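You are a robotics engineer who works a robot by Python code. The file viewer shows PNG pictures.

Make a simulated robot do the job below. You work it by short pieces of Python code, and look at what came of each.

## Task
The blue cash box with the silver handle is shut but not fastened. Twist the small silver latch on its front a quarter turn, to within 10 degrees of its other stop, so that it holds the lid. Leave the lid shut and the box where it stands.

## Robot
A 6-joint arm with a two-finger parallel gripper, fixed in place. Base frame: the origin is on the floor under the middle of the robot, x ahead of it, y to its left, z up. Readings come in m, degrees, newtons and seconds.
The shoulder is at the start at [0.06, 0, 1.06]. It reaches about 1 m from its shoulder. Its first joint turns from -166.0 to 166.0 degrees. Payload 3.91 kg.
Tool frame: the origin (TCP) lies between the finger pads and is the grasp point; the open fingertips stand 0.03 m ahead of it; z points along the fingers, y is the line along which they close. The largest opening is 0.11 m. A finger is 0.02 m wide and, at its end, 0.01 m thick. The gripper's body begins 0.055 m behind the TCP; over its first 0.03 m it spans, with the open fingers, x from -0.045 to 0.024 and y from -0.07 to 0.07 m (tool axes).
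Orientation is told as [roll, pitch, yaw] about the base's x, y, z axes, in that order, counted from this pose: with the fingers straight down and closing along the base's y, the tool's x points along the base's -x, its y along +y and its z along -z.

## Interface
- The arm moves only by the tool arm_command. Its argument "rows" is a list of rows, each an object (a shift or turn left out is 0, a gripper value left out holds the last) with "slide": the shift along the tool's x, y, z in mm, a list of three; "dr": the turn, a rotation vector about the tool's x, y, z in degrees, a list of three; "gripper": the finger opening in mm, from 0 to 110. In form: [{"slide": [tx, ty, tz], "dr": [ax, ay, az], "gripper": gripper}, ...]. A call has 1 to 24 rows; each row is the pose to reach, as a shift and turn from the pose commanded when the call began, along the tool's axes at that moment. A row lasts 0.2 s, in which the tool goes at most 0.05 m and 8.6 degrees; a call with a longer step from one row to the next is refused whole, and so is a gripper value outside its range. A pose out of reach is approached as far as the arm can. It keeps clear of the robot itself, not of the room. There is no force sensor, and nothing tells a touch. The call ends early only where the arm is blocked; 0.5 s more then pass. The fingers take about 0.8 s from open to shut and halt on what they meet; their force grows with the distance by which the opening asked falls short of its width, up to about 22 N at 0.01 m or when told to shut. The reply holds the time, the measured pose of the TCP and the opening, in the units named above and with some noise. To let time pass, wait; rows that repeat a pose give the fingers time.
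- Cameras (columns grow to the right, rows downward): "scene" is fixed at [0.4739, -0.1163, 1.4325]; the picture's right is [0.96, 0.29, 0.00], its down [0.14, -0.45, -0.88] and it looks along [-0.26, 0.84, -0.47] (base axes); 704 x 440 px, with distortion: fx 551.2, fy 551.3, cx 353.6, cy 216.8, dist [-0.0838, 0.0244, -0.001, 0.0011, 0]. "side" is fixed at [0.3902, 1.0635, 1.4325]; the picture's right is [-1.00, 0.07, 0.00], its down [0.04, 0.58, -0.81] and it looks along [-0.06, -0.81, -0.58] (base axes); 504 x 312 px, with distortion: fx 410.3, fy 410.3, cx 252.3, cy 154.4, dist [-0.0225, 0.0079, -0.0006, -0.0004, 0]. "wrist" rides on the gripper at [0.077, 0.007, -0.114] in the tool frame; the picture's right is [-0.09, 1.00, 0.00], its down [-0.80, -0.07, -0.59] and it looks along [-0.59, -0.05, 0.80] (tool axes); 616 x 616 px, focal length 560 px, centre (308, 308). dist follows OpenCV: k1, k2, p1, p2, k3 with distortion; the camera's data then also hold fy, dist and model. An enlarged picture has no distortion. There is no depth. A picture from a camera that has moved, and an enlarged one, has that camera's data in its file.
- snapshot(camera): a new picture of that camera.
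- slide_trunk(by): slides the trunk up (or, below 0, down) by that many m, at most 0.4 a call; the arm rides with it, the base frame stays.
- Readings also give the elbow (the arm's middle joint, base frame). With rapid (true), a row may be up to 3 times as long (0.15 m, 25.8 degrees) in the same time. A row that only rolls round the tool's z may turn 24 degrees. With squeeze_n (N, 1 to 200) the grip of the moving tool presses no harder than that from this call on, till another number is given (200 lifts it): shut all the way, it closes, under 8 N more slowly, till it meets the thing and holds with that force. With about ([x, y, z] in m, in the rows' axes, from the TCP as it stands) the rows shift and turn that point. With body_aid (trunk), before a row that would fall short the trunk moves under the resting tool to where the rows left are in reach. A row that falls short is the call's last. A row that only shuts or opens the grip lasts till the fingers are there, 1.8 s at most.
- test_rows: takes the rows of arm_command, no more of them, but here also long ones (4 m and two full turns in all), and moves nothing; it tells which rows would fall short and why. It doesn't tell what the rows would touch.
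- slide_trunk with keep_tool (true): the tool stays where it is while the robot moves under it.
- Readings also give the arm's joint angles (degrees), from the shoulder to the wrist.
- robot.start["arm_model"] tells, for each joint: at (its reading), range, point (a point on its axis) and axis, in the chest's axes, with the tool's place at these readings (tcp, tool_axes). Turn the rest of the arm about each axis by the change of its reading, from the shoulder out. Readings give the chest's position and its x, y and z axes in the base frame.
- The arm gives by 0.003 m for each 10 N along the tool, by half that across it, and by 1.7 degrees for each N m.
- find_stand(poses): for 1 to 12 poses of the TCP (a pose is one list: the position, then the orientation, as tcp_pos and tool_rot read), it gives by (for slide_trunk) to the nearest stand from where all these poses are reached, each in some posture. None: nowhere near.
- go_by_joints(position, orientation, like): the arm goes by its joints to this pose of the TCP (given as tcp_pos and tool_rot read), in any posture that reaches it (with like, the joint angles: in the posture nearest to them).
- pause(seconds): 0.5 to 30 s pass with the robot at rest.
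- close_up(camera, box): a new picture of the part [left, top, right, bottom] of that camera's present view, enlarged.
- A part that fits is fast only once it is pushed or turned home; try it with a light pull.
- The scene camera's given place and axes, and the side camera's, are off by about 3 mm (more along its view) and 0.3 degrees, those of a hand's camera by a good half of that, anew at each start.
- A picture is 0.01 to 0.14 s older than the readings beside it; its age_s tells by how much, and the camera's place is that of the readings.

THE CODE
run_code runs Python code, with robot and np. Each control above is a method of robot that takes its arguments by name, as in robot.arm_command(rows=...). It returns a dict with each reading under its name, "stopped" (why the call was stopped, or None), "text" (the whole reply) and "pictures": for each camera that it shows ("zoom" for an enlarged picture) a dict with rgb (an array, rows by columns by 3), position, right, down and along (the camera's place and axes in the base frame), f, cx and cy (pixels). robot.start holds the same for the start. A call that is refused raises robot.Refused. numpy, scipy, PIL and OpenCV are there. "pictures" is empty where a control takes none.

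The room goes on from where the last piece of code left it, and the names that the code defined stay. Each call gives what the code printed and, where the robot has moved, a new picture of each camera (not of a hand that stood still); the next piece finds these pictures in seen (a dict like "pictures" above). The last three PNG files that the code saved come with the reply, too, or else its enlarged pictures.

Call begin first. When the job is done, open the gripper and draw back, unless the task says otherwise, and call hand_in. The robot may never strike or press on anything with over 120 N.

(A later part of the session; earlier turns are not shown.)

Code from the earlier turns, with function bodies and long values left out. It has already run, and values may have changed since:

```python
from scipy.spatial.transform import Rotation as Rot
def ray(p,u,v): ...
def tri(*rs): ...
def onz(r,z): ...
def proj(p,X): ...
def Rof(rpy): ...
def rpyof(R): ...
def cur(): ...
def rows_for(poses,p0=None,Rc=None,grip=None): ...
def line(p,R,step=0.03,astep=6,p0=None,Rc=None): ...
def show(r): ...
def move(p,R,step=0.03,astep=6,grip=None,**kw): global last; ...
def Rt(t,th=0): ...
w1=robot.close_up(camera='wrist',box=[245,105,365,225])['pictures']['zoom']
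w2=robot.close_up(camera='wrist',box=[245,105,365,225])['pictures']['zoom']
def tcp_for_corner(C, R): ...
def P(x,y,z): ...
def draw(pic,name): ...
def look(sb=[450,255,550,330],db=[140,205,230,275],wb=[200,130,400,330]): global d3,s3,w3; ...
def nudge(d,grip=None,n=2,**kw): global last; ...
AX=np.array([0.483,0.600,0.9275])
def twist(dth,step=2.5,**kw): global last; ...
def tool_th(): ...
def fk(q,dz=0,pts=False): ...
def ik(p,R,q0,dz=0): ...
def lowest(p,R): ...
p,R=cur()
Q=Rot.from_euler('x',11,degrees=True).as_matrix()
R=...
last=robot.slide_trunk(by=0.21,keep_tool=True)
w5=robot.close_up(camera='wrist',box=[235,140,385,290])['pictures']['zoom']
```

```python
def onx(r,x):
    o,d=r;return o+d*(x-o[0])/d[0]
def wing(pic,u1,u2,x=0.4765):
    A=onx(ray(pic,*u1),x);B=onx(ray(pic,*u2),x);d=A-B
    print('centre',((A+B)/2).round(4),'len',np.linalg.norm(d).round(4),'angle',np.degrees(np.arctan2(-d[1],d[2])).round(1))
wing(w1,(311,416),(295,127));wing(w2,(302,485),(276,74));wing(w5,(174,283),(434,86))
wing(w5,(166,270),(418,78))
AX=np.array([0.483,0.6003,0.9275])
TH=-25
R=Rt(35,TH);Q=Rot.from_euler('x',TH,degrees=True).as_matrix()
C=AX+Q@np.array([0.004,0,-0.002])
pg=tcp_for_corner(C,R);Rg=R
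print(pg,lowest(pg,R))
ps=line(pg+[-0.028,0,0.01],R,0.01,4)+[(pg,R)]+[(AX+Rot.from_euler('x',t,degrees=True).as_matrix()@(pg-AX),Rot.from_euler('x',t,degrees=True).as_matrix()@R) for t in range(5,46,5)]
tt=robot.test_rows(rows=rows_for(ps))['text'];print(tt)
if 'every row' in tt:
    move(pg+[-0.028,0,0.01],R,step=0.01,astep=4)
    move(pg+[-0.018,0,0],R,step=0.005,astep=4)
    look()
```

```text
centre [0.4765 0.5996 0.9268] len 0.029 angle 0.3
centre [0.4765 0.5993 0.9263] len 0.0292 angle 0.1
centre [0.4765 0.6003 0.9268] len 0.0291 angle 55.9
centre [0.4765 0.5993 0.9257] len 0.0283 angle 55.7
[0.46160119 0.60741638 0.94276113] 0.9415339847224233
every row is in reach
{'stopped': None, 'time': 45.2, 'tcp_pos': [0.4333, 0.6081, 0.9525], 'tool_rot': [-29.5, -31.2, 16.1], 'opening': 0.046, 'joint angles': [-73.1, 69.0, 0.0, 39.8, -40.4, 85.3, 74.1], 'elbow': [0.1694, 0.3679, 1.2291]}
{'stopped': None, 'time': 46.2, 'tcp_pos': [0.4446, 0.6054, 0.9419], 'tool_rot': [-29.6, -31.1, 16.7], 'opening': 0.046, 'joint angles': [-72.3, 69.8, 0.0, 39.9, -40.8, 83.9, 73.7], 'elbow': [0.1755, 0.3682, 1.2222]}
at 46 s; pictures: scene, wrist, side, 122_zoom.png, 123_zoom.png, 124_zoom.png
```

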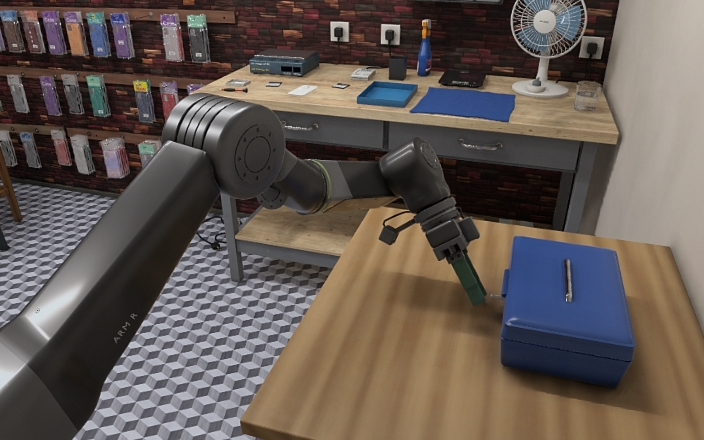

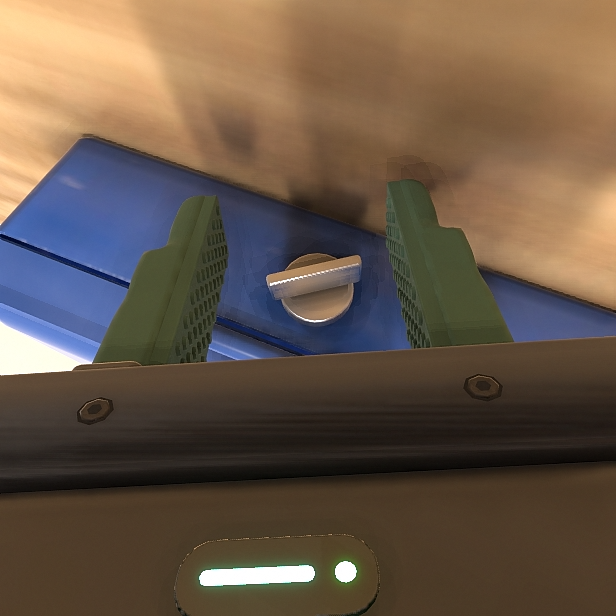

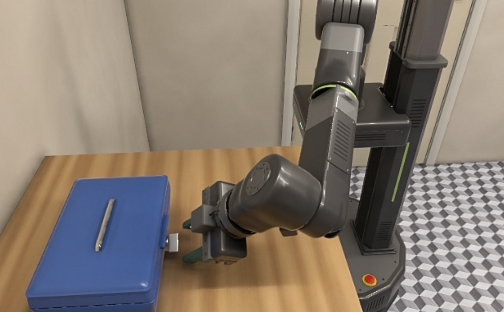

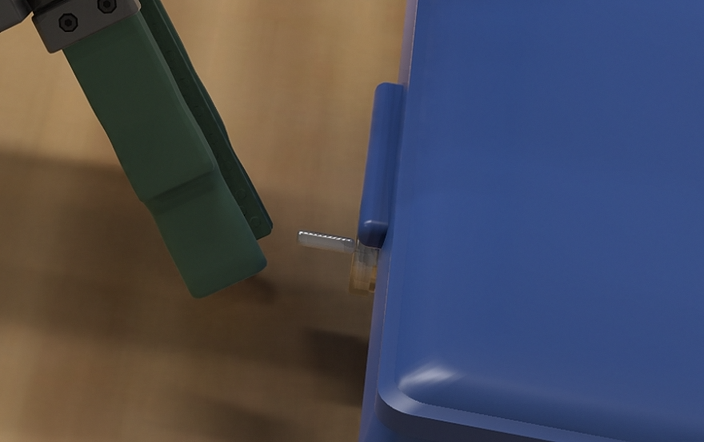

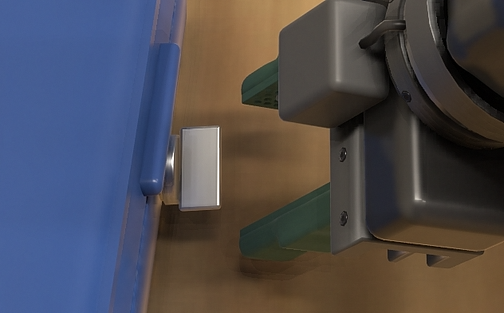

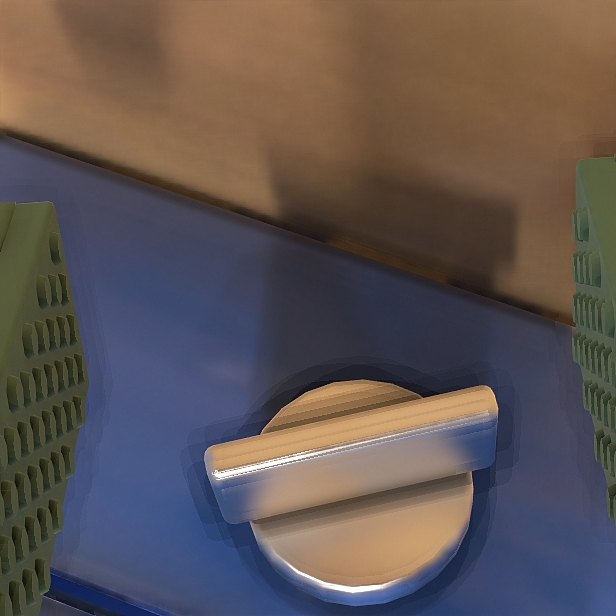

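```python
nudge([0.002,0.002,0.0],grip=41,n=2)
nudge([0.0145,0,0.0],n=5)
p,R=cur();print('corner',p-0.01*R[:,0]+0.03*R[:,2])
look()
```

```text
{'stopped': None, 'time': 47.1, 'tcp_pos': [0.4448, 0.6087, 0.9413], 'tool_rot': [-29.8, -31.4, 16.7], 'opening': 0.0409, 'joint angles': [-72.3, 70.4, 0.0, 38.7, -41.0, 84.4, 73.4], 'elbow': [0.178, 0.3694, 1.2181]}
{'stopped': None, 'time': 48.4, 'tcp_pos': [0.4592, 0.6087, 0.9419], 'tool_rot': [-29.8, -31.4, 16.7], 'opening': 0.0409, 'joint angles': [-71.2, 71.2, 0.0, 36.9, -41.2, 84.5, 71.9], 'elbow': [0.1835, 0.3684, 1.2141]}
corner [0.48465118 0.60076998 0.92488964]
at 48 s; pictures: scene, wrist, side, 128_zoom.png, 129_zoom.png, 130_zoom.png
```

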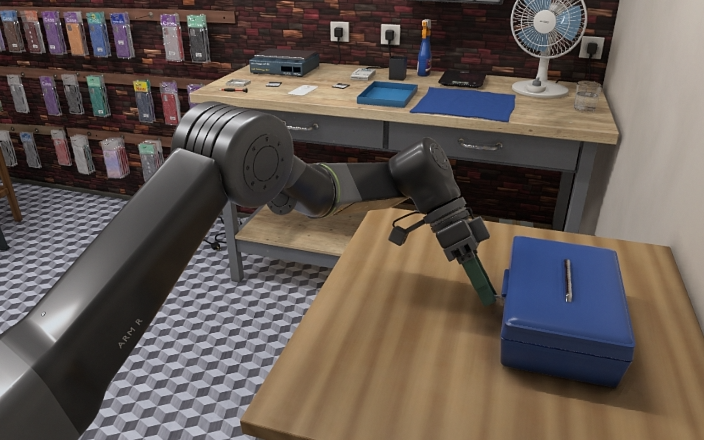

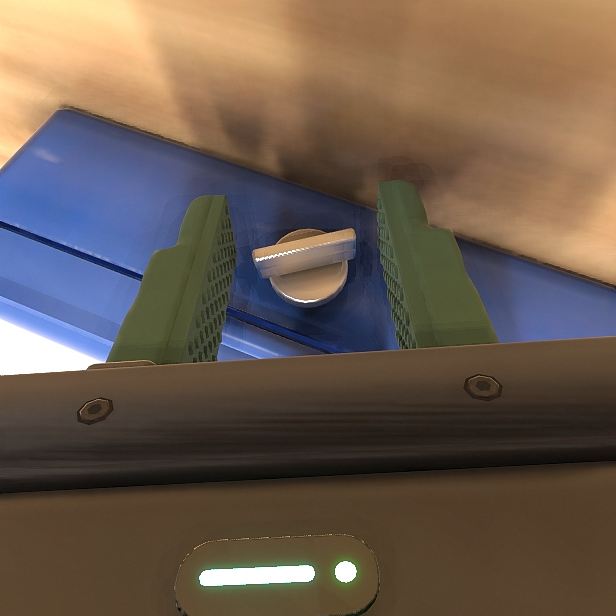

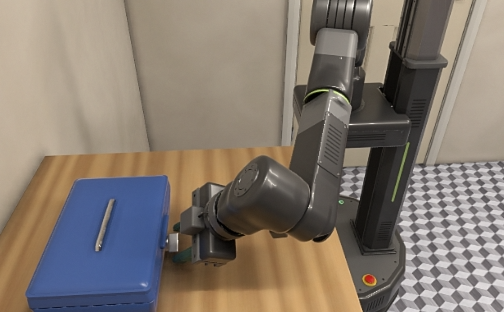

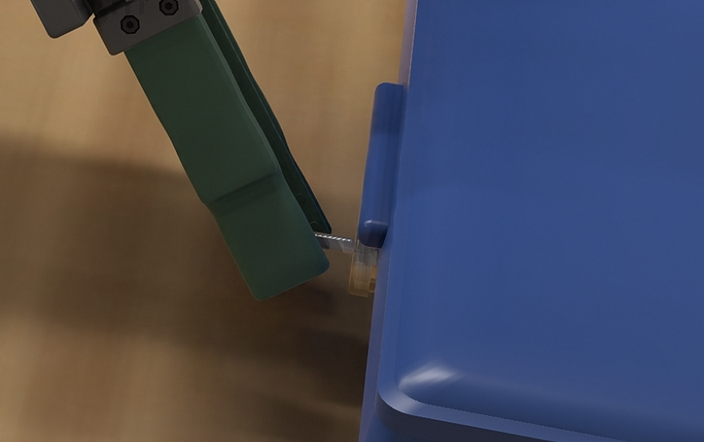

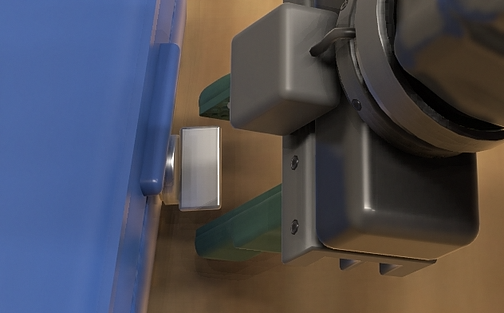

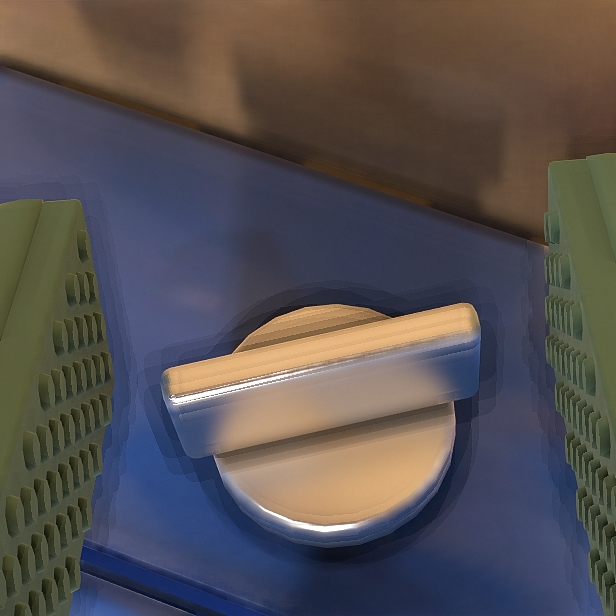

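```python
nudge([0.003,-0.0007,-0.0003],grip=36,n=2)
last=robot.arm_command(rows=[{'gripper':0}],squeeze_n=12);show(last)
last=robot.pause(seconds=0.6);show(last)
print(tool_th())
wa=robot.close_up(camera='wrist',box=[200,130,400,330])['pictures']['zoom']
AX=np.array([0.483,0.6008,0.9272])
twist(15,step=2.5)
wb_=robot.close_up(camera='wrist',box=[200,130,400,330])['pictures']['zoom']
s3=robot.close_up(camera='scene',box=[450,255,550,330])['pictures']['zoom']
```

```text
{'stopped': None, 'time': 49.2, 'tcp_pos': [0.4637, 0.6078, 0.941], 'tool_rot': [-29.9, -31.1, 16.8], 'opening': 0.0357, 'joint angles': [-71.1, 71.4, 0.0, 36.6, -41.2, 84.5, 71.7], 'elbow': [0.1866, 0.371, 1.2156]}
{'stopped': None, 'time': 50.2, 'tcp_pos': [0.4636, 0.6075, 0.9412], 'tool_rot': [-30.1, -31.1, 16.8], 'opening': 0.0301, 'joint angles': [-71.0, 71.5, 0.0, 36.3, -41.1, 84.8, 71.5], 'elbow': [0.19, 0.3701, 1.2141]}
{'stopped': None, 'time': 50.8, 'tcp_pos': [0.4636, 0.6075, 0.9412], 'tool_rot': [-30.1, -31.1, 16.8], 'opening': 0.0301, 'joint angles': [-71.0, 71.5, 0.0, 36.3, -41.1, 84.9, 71.5], 'elbow': [0.19, 0.3701, 1.2141]}
-25.4
{'stopped': None, 'time': 52.4, 'tcp_pos': [0.4626, 0.6035, 0.9431], 'tool_rot': [-12.5, -34.6, 7.2], 'opening': 0.0301, 'joint angles': [-70.0, 63.9, 0.0, 50.0, -39.8, 67.4, 83.0], 'elbow': [0.1853, 0.3428, 1.2634]}
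tool twist -10.3
at 52 s; pictures: scene, wrist, side, 135_zoom.png, 138_zoom.png, 139_zoom.png
```

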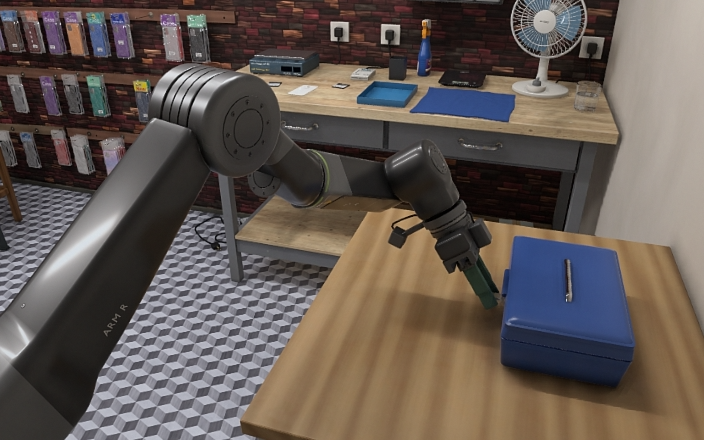

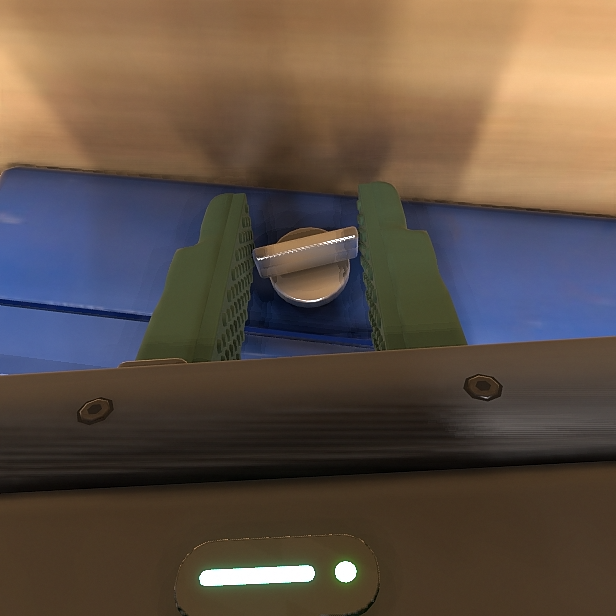

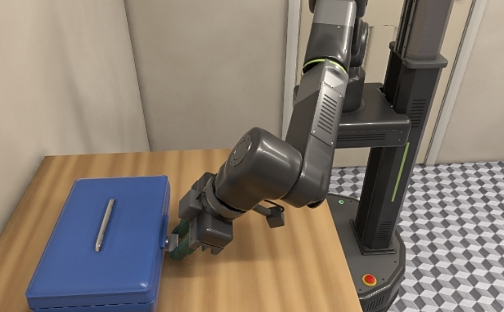

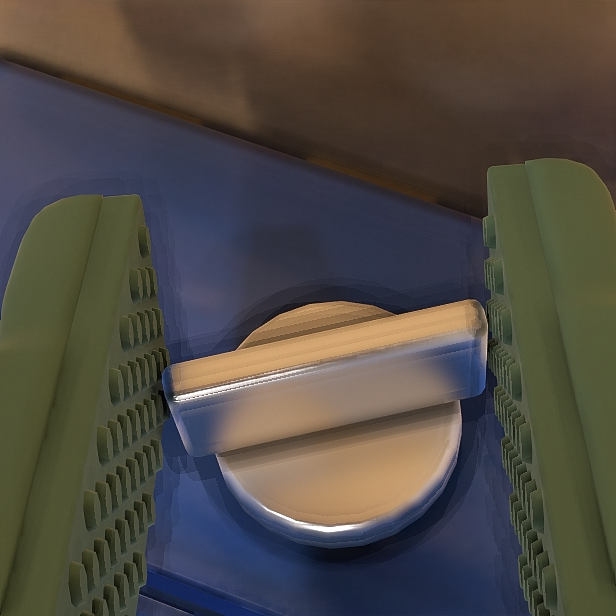

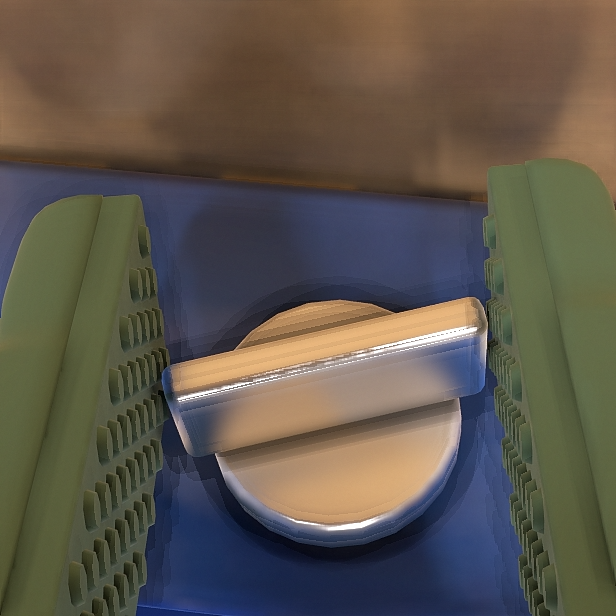

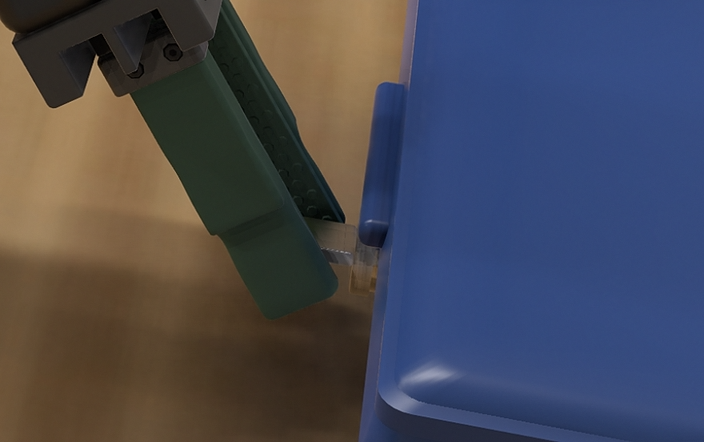

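```python
twist(17.5,step=2)
wc=robot.close_up(camera='wrist',box=[200,130,400,330])['pictures']['zoom']
twist(3.5,step=1)
wd=robot.close_up(camera='wrist',box=[200,130,400,330])['pictures']['zoom']
s3=robot.close_up(camera='scene',box=[450,255,550,330])['pictures']['zoom']
```

```text
{'stopped': None, 'time': 54.4, 'tcp_pos': [0.4623, 0.5998, 0.9436], 'tool_rot': [8.6, -34.6, -4.9], 'opening': 0.0301, 'joint angles': [-67.9, 57.5, 0.0, 63.5, -42.4, 46.8, 96.8], 'elbow': [0.1863, 0.3098, 1.3014]}
tool twist 7.1
{'stopped': None, 'time': 55.5, 'tcp_pos': [0.4633, 0.5968, 0.9435], 'tool_rot': [12.8, -34.4, -7.2], 'opening': 0.0301, 'joint angles': [-67.4, 56.5, 0.0, 66.4, -44.6, 42.2, 100.7], 'elbow': [0.1868, 0.3091, 1.3064]}
tool twist 10.5
at 55 s; pictures: scene, wrist, side, 143_zoom.png, 146_zoom.png, 147_zoom.png
```

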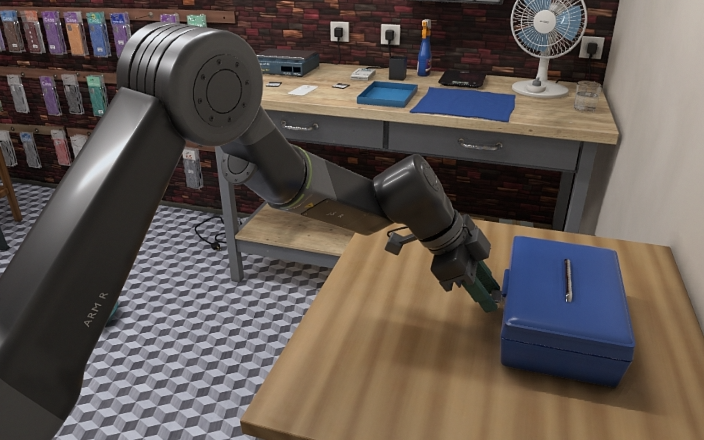

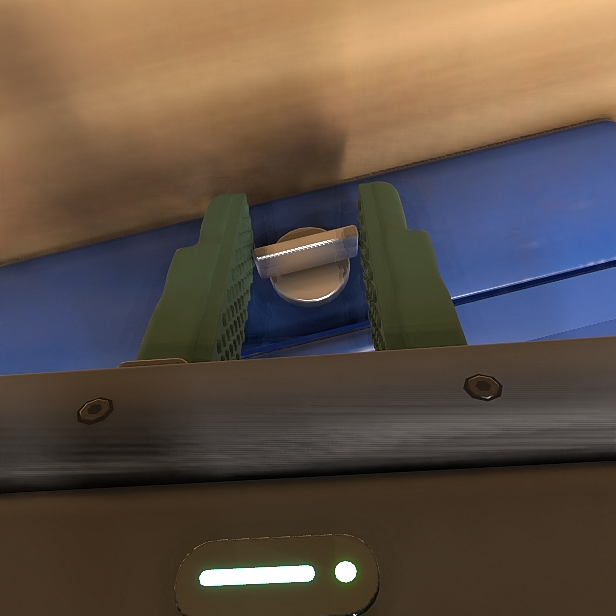

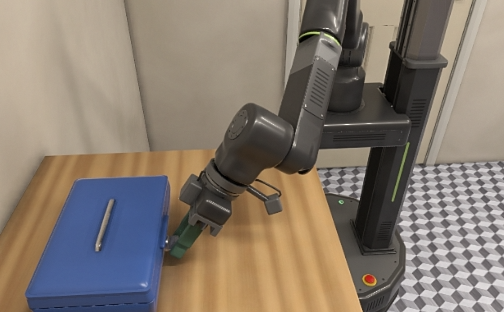

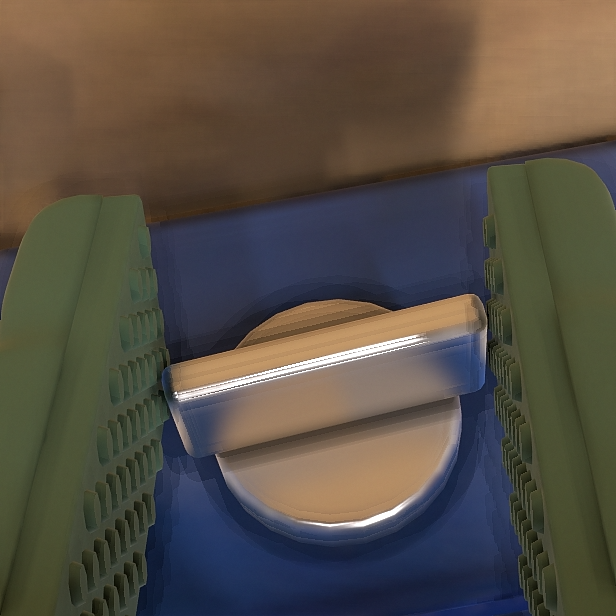

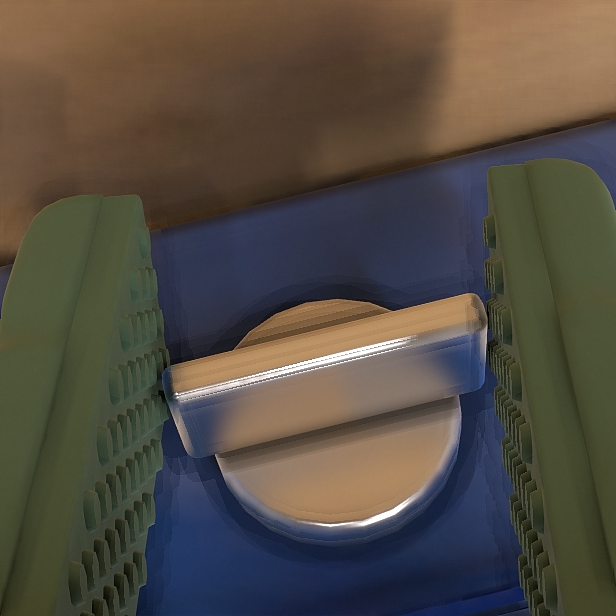

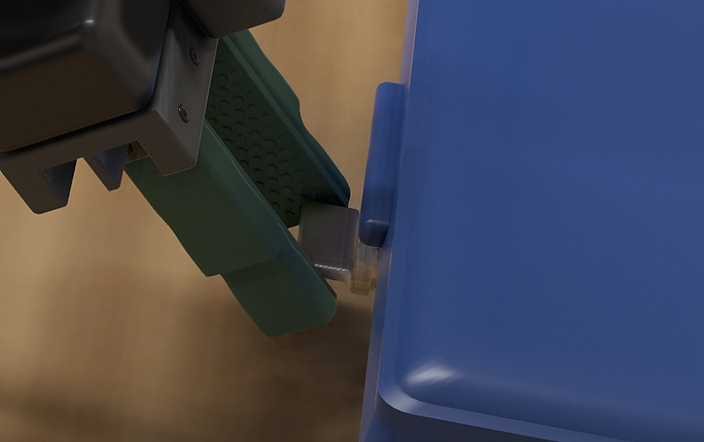

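```python
twist(3,step=1)
we=robot.close_up(camera='wrist',box=[200,130,400,330])['pictures']['zoom']
s3=robot.close_up(camera='scene',box=[450,255,550,330])['pictures']['zoom']
```

```text
{'stopped': None, 'time': 56.3, 'tcp_pos': [0.4621, 0.5981, 0.9427], 'tool_rot': [16.5, -33.7, -9.5], 'opening': 0.03, 'joint angles': [-66.9, 55.7, 0.0, 68.6, -46.3, 38.4, 104.1], 'elbow': [0.1897, 0.2973, 1.315]}
tool twist 13.7
at 56 s; pictures: scene, wrist, side, 151_zoom.png, 152_zoom.png
```

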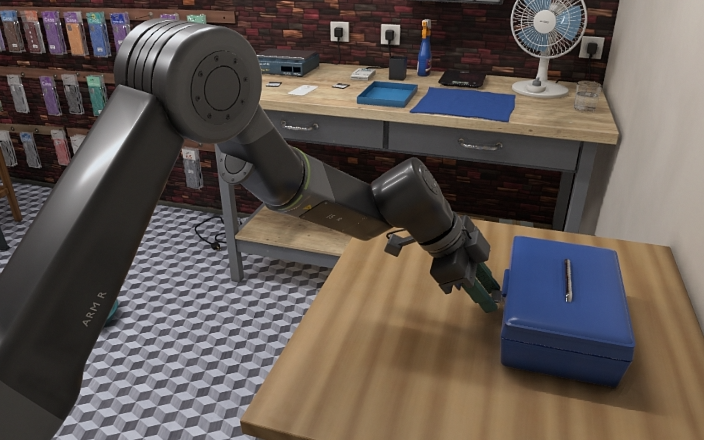

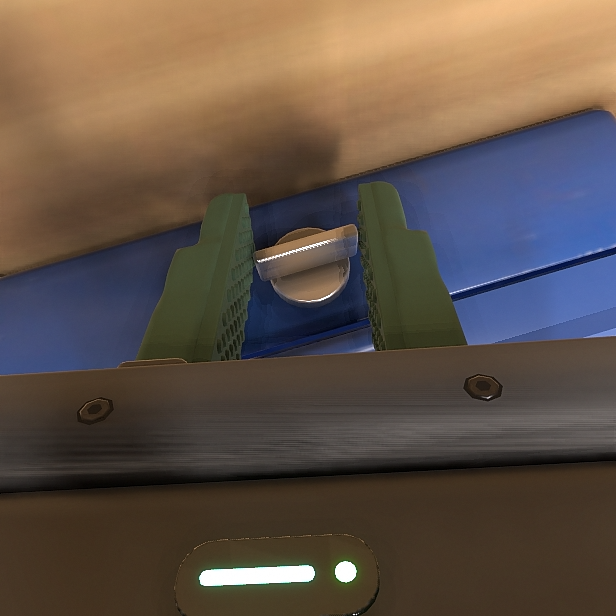

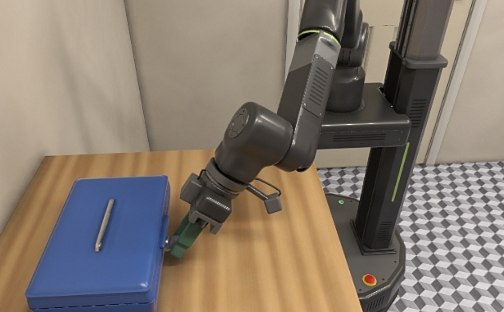

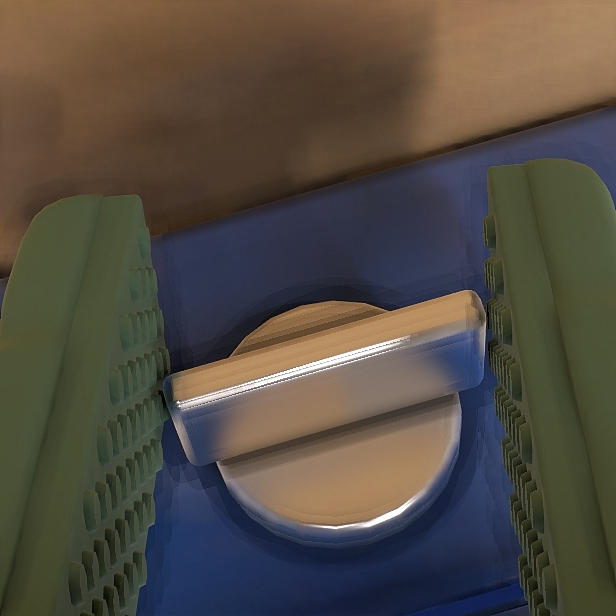

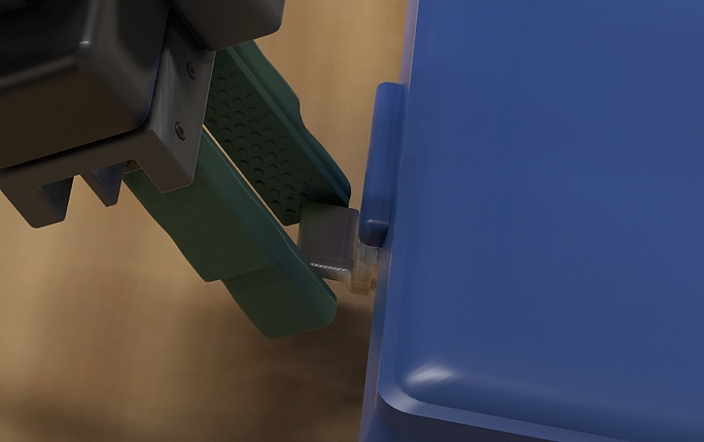

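```python
last=robot.arm_command(rows=[{'gripper':45}]);show(last)
nudge([-0.025,0,0.002],n=5)
move([0.42,0.602,0.978],Rt(48),step=0.01,astep=4)
last=robot.arm_command(rows=[{'gripper':110}],squeeze_n=200);show(last)
last=robot.pause(seconds=2)
w6=robot.close_up(camera='wrist',box=[245,105,365,225])['pictures']['zoom']
w6b=robot.close_up(camera='wrist',box=[200,90,410,300])['pictures']['zoom']
z6=robot.close_up(camera='scene',box=[440,220,680,400])['pictures']['zoom']
```

```text
{'stopped': None, 'time': 57.0, 'tcp_pos': [0.4649, 0.5973, 0.943], 'tool_rot': [16.5, -33.7, -9.3], 'opening': 0.0452, 'joint angles': [-66.9, 55.7, 0.0, 68.5, -46.1, 38.5, 103.9], 'elbow': [0.1879, 0.3029, 1.3136]}
{'stopped': None, 'time': 58.4, 'tcp_pos': [0.4378, 0.5969, 0.9446], 'tool_rot': [16.5, -33.7, -9.2], 'opening': 0.0452, 'joint angles': [-69.0, 54.4, 0.0, 71.2, -47.6, 38.8, 107.3], 'elbow': [0.1748, 0.2985, 1.3201]}
{'stopped': None, 'time': 59.9, 'tcp_pos': [0.4197, 0.6013, 0.9783], 'tool_rot': [0.4, -48.2, -0.4], 'opening': 0.0452, 'joint angles': [-74.1, 56.0, 0.0, 67.5, -58.4, 57.1, 108.2], 'elbow': [0.1486, 0.3142, 1.3079]}
{'stopped': None, 'time': 61.0, 'tcp_pos': [0.42, 0.6014, 0.9788], 'tool_rot': [0.2, -48.2, 0.1], 'opening': 0.1098, 'joint angles': [-74.0, 56.0, 0.0, 67.3, -58.3, 57.2, 107.8], 'elbow': [0.1486, 0.3142, 1.3079]}
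at 63 s; pictures: scene, wrist, side, 159_zoom.png, 160_zoom.png, 161_zoom.png
```

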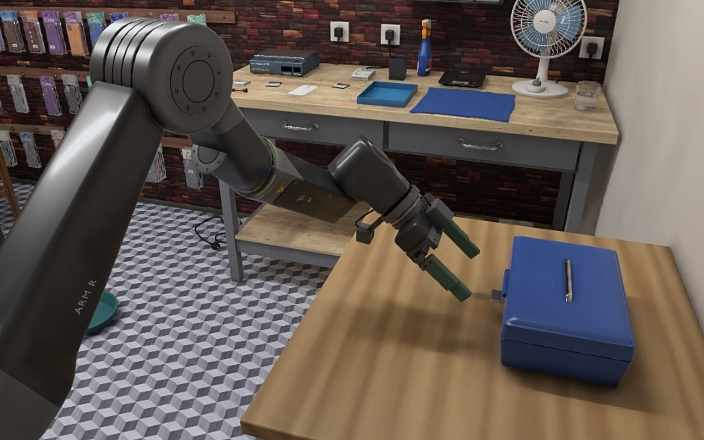

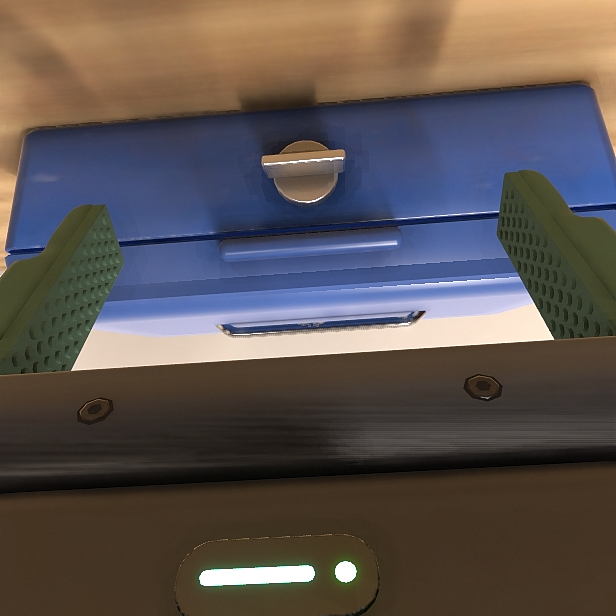

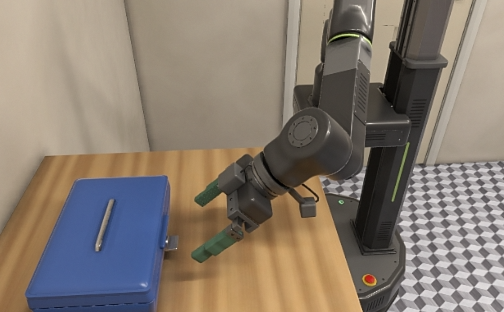

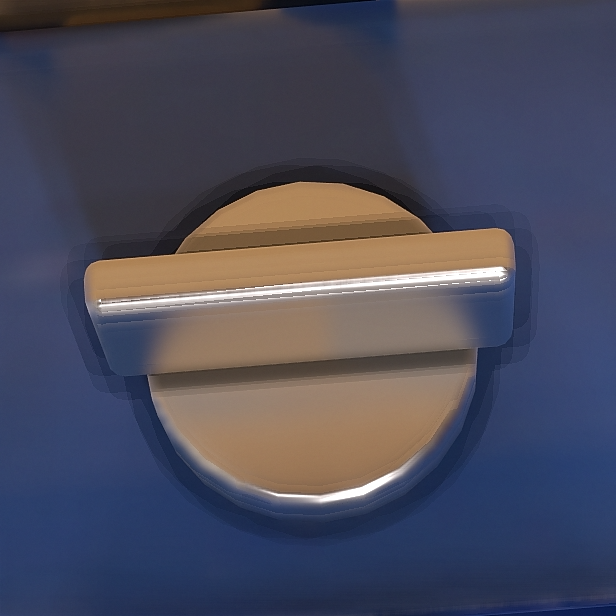

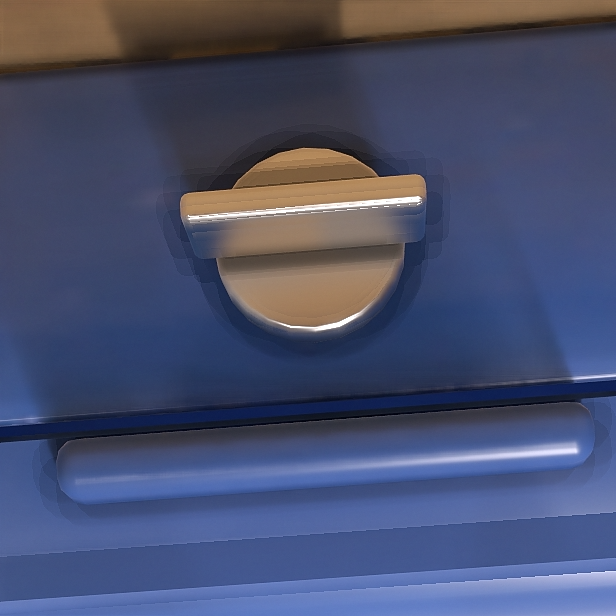

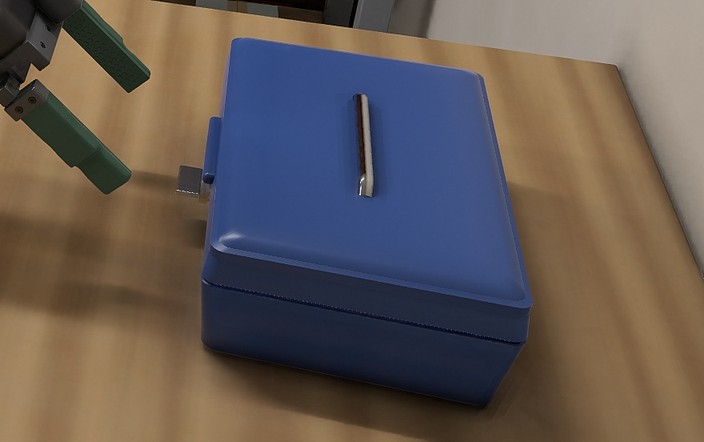

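```python
wing(w6,(100,261),(500,228));wing(w6,(100,304),(506,273))
move([0.34,0.56,1.08],Rt(25),step=0.02,astep=4)
last=robot.pause(seconds=2)
z7=robot.close_up(camera='scene',box=[460,255,560,330])['pictures']['zoom']
z8=robot.close_up(camera='side',box=[0,150,260,312])['pictures']['zoom']
```

```text
centre [0.4765 0.5999 0.9248] len 0.0279 angle 90.4
centre [0.4765 0.5999 0.928 ] len 0.0283 angle 90.7
{'stopped': None, 'time': 65.5, 'tcp_pos': [0.3412, 0.5609, 1.0804], 'tool_rot': [-0.3, -25.0, 0.1], 'opening': 0.1098, 'joint angles': [-76.6, 41.7, 0.0, 63.7, -25.9, 70.6, 84.6], 'elbow': [0.12, 0.2414, 1.384]}
at 68 s; pictures: scene, wrist, side, 165_zoom.png, 166_zoom.png
```

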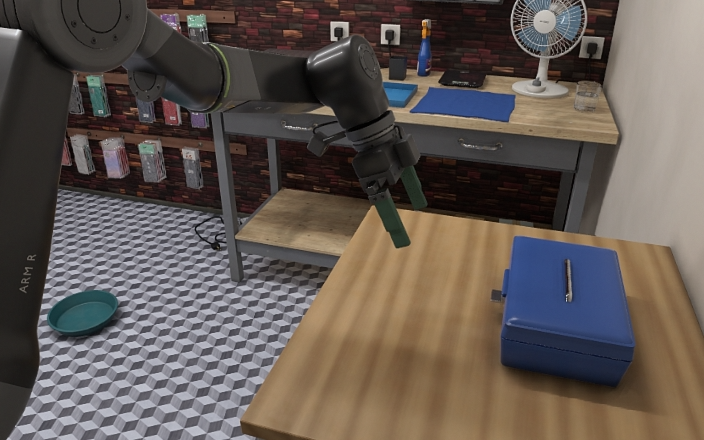

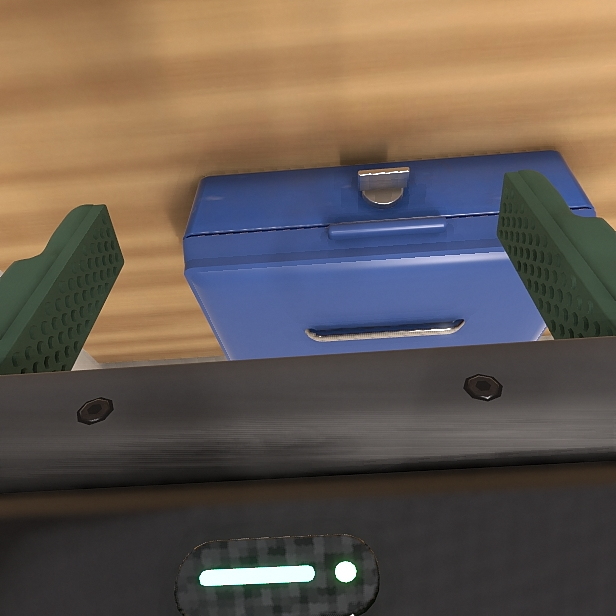

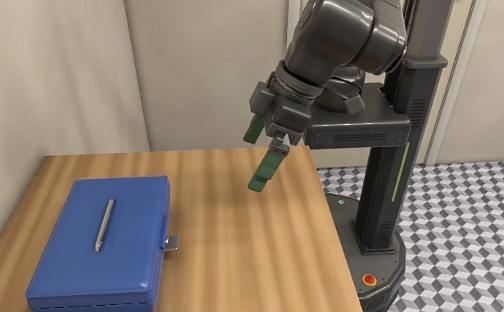

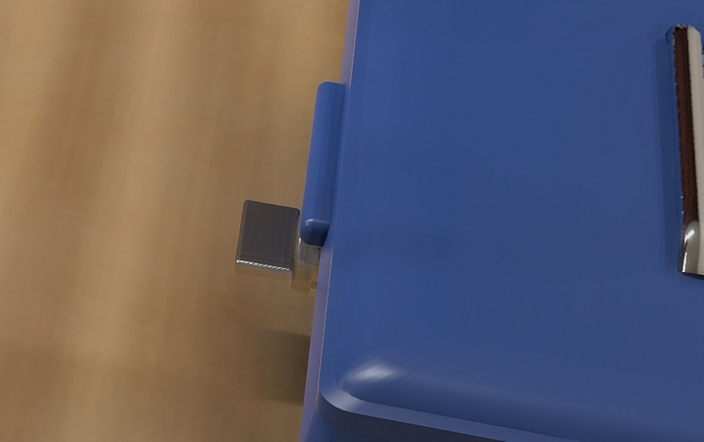

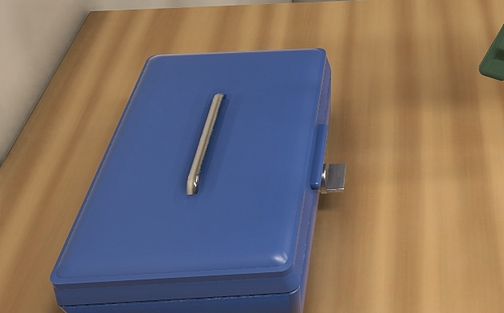

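Request:
hand_in()

```text
Handed in.
```

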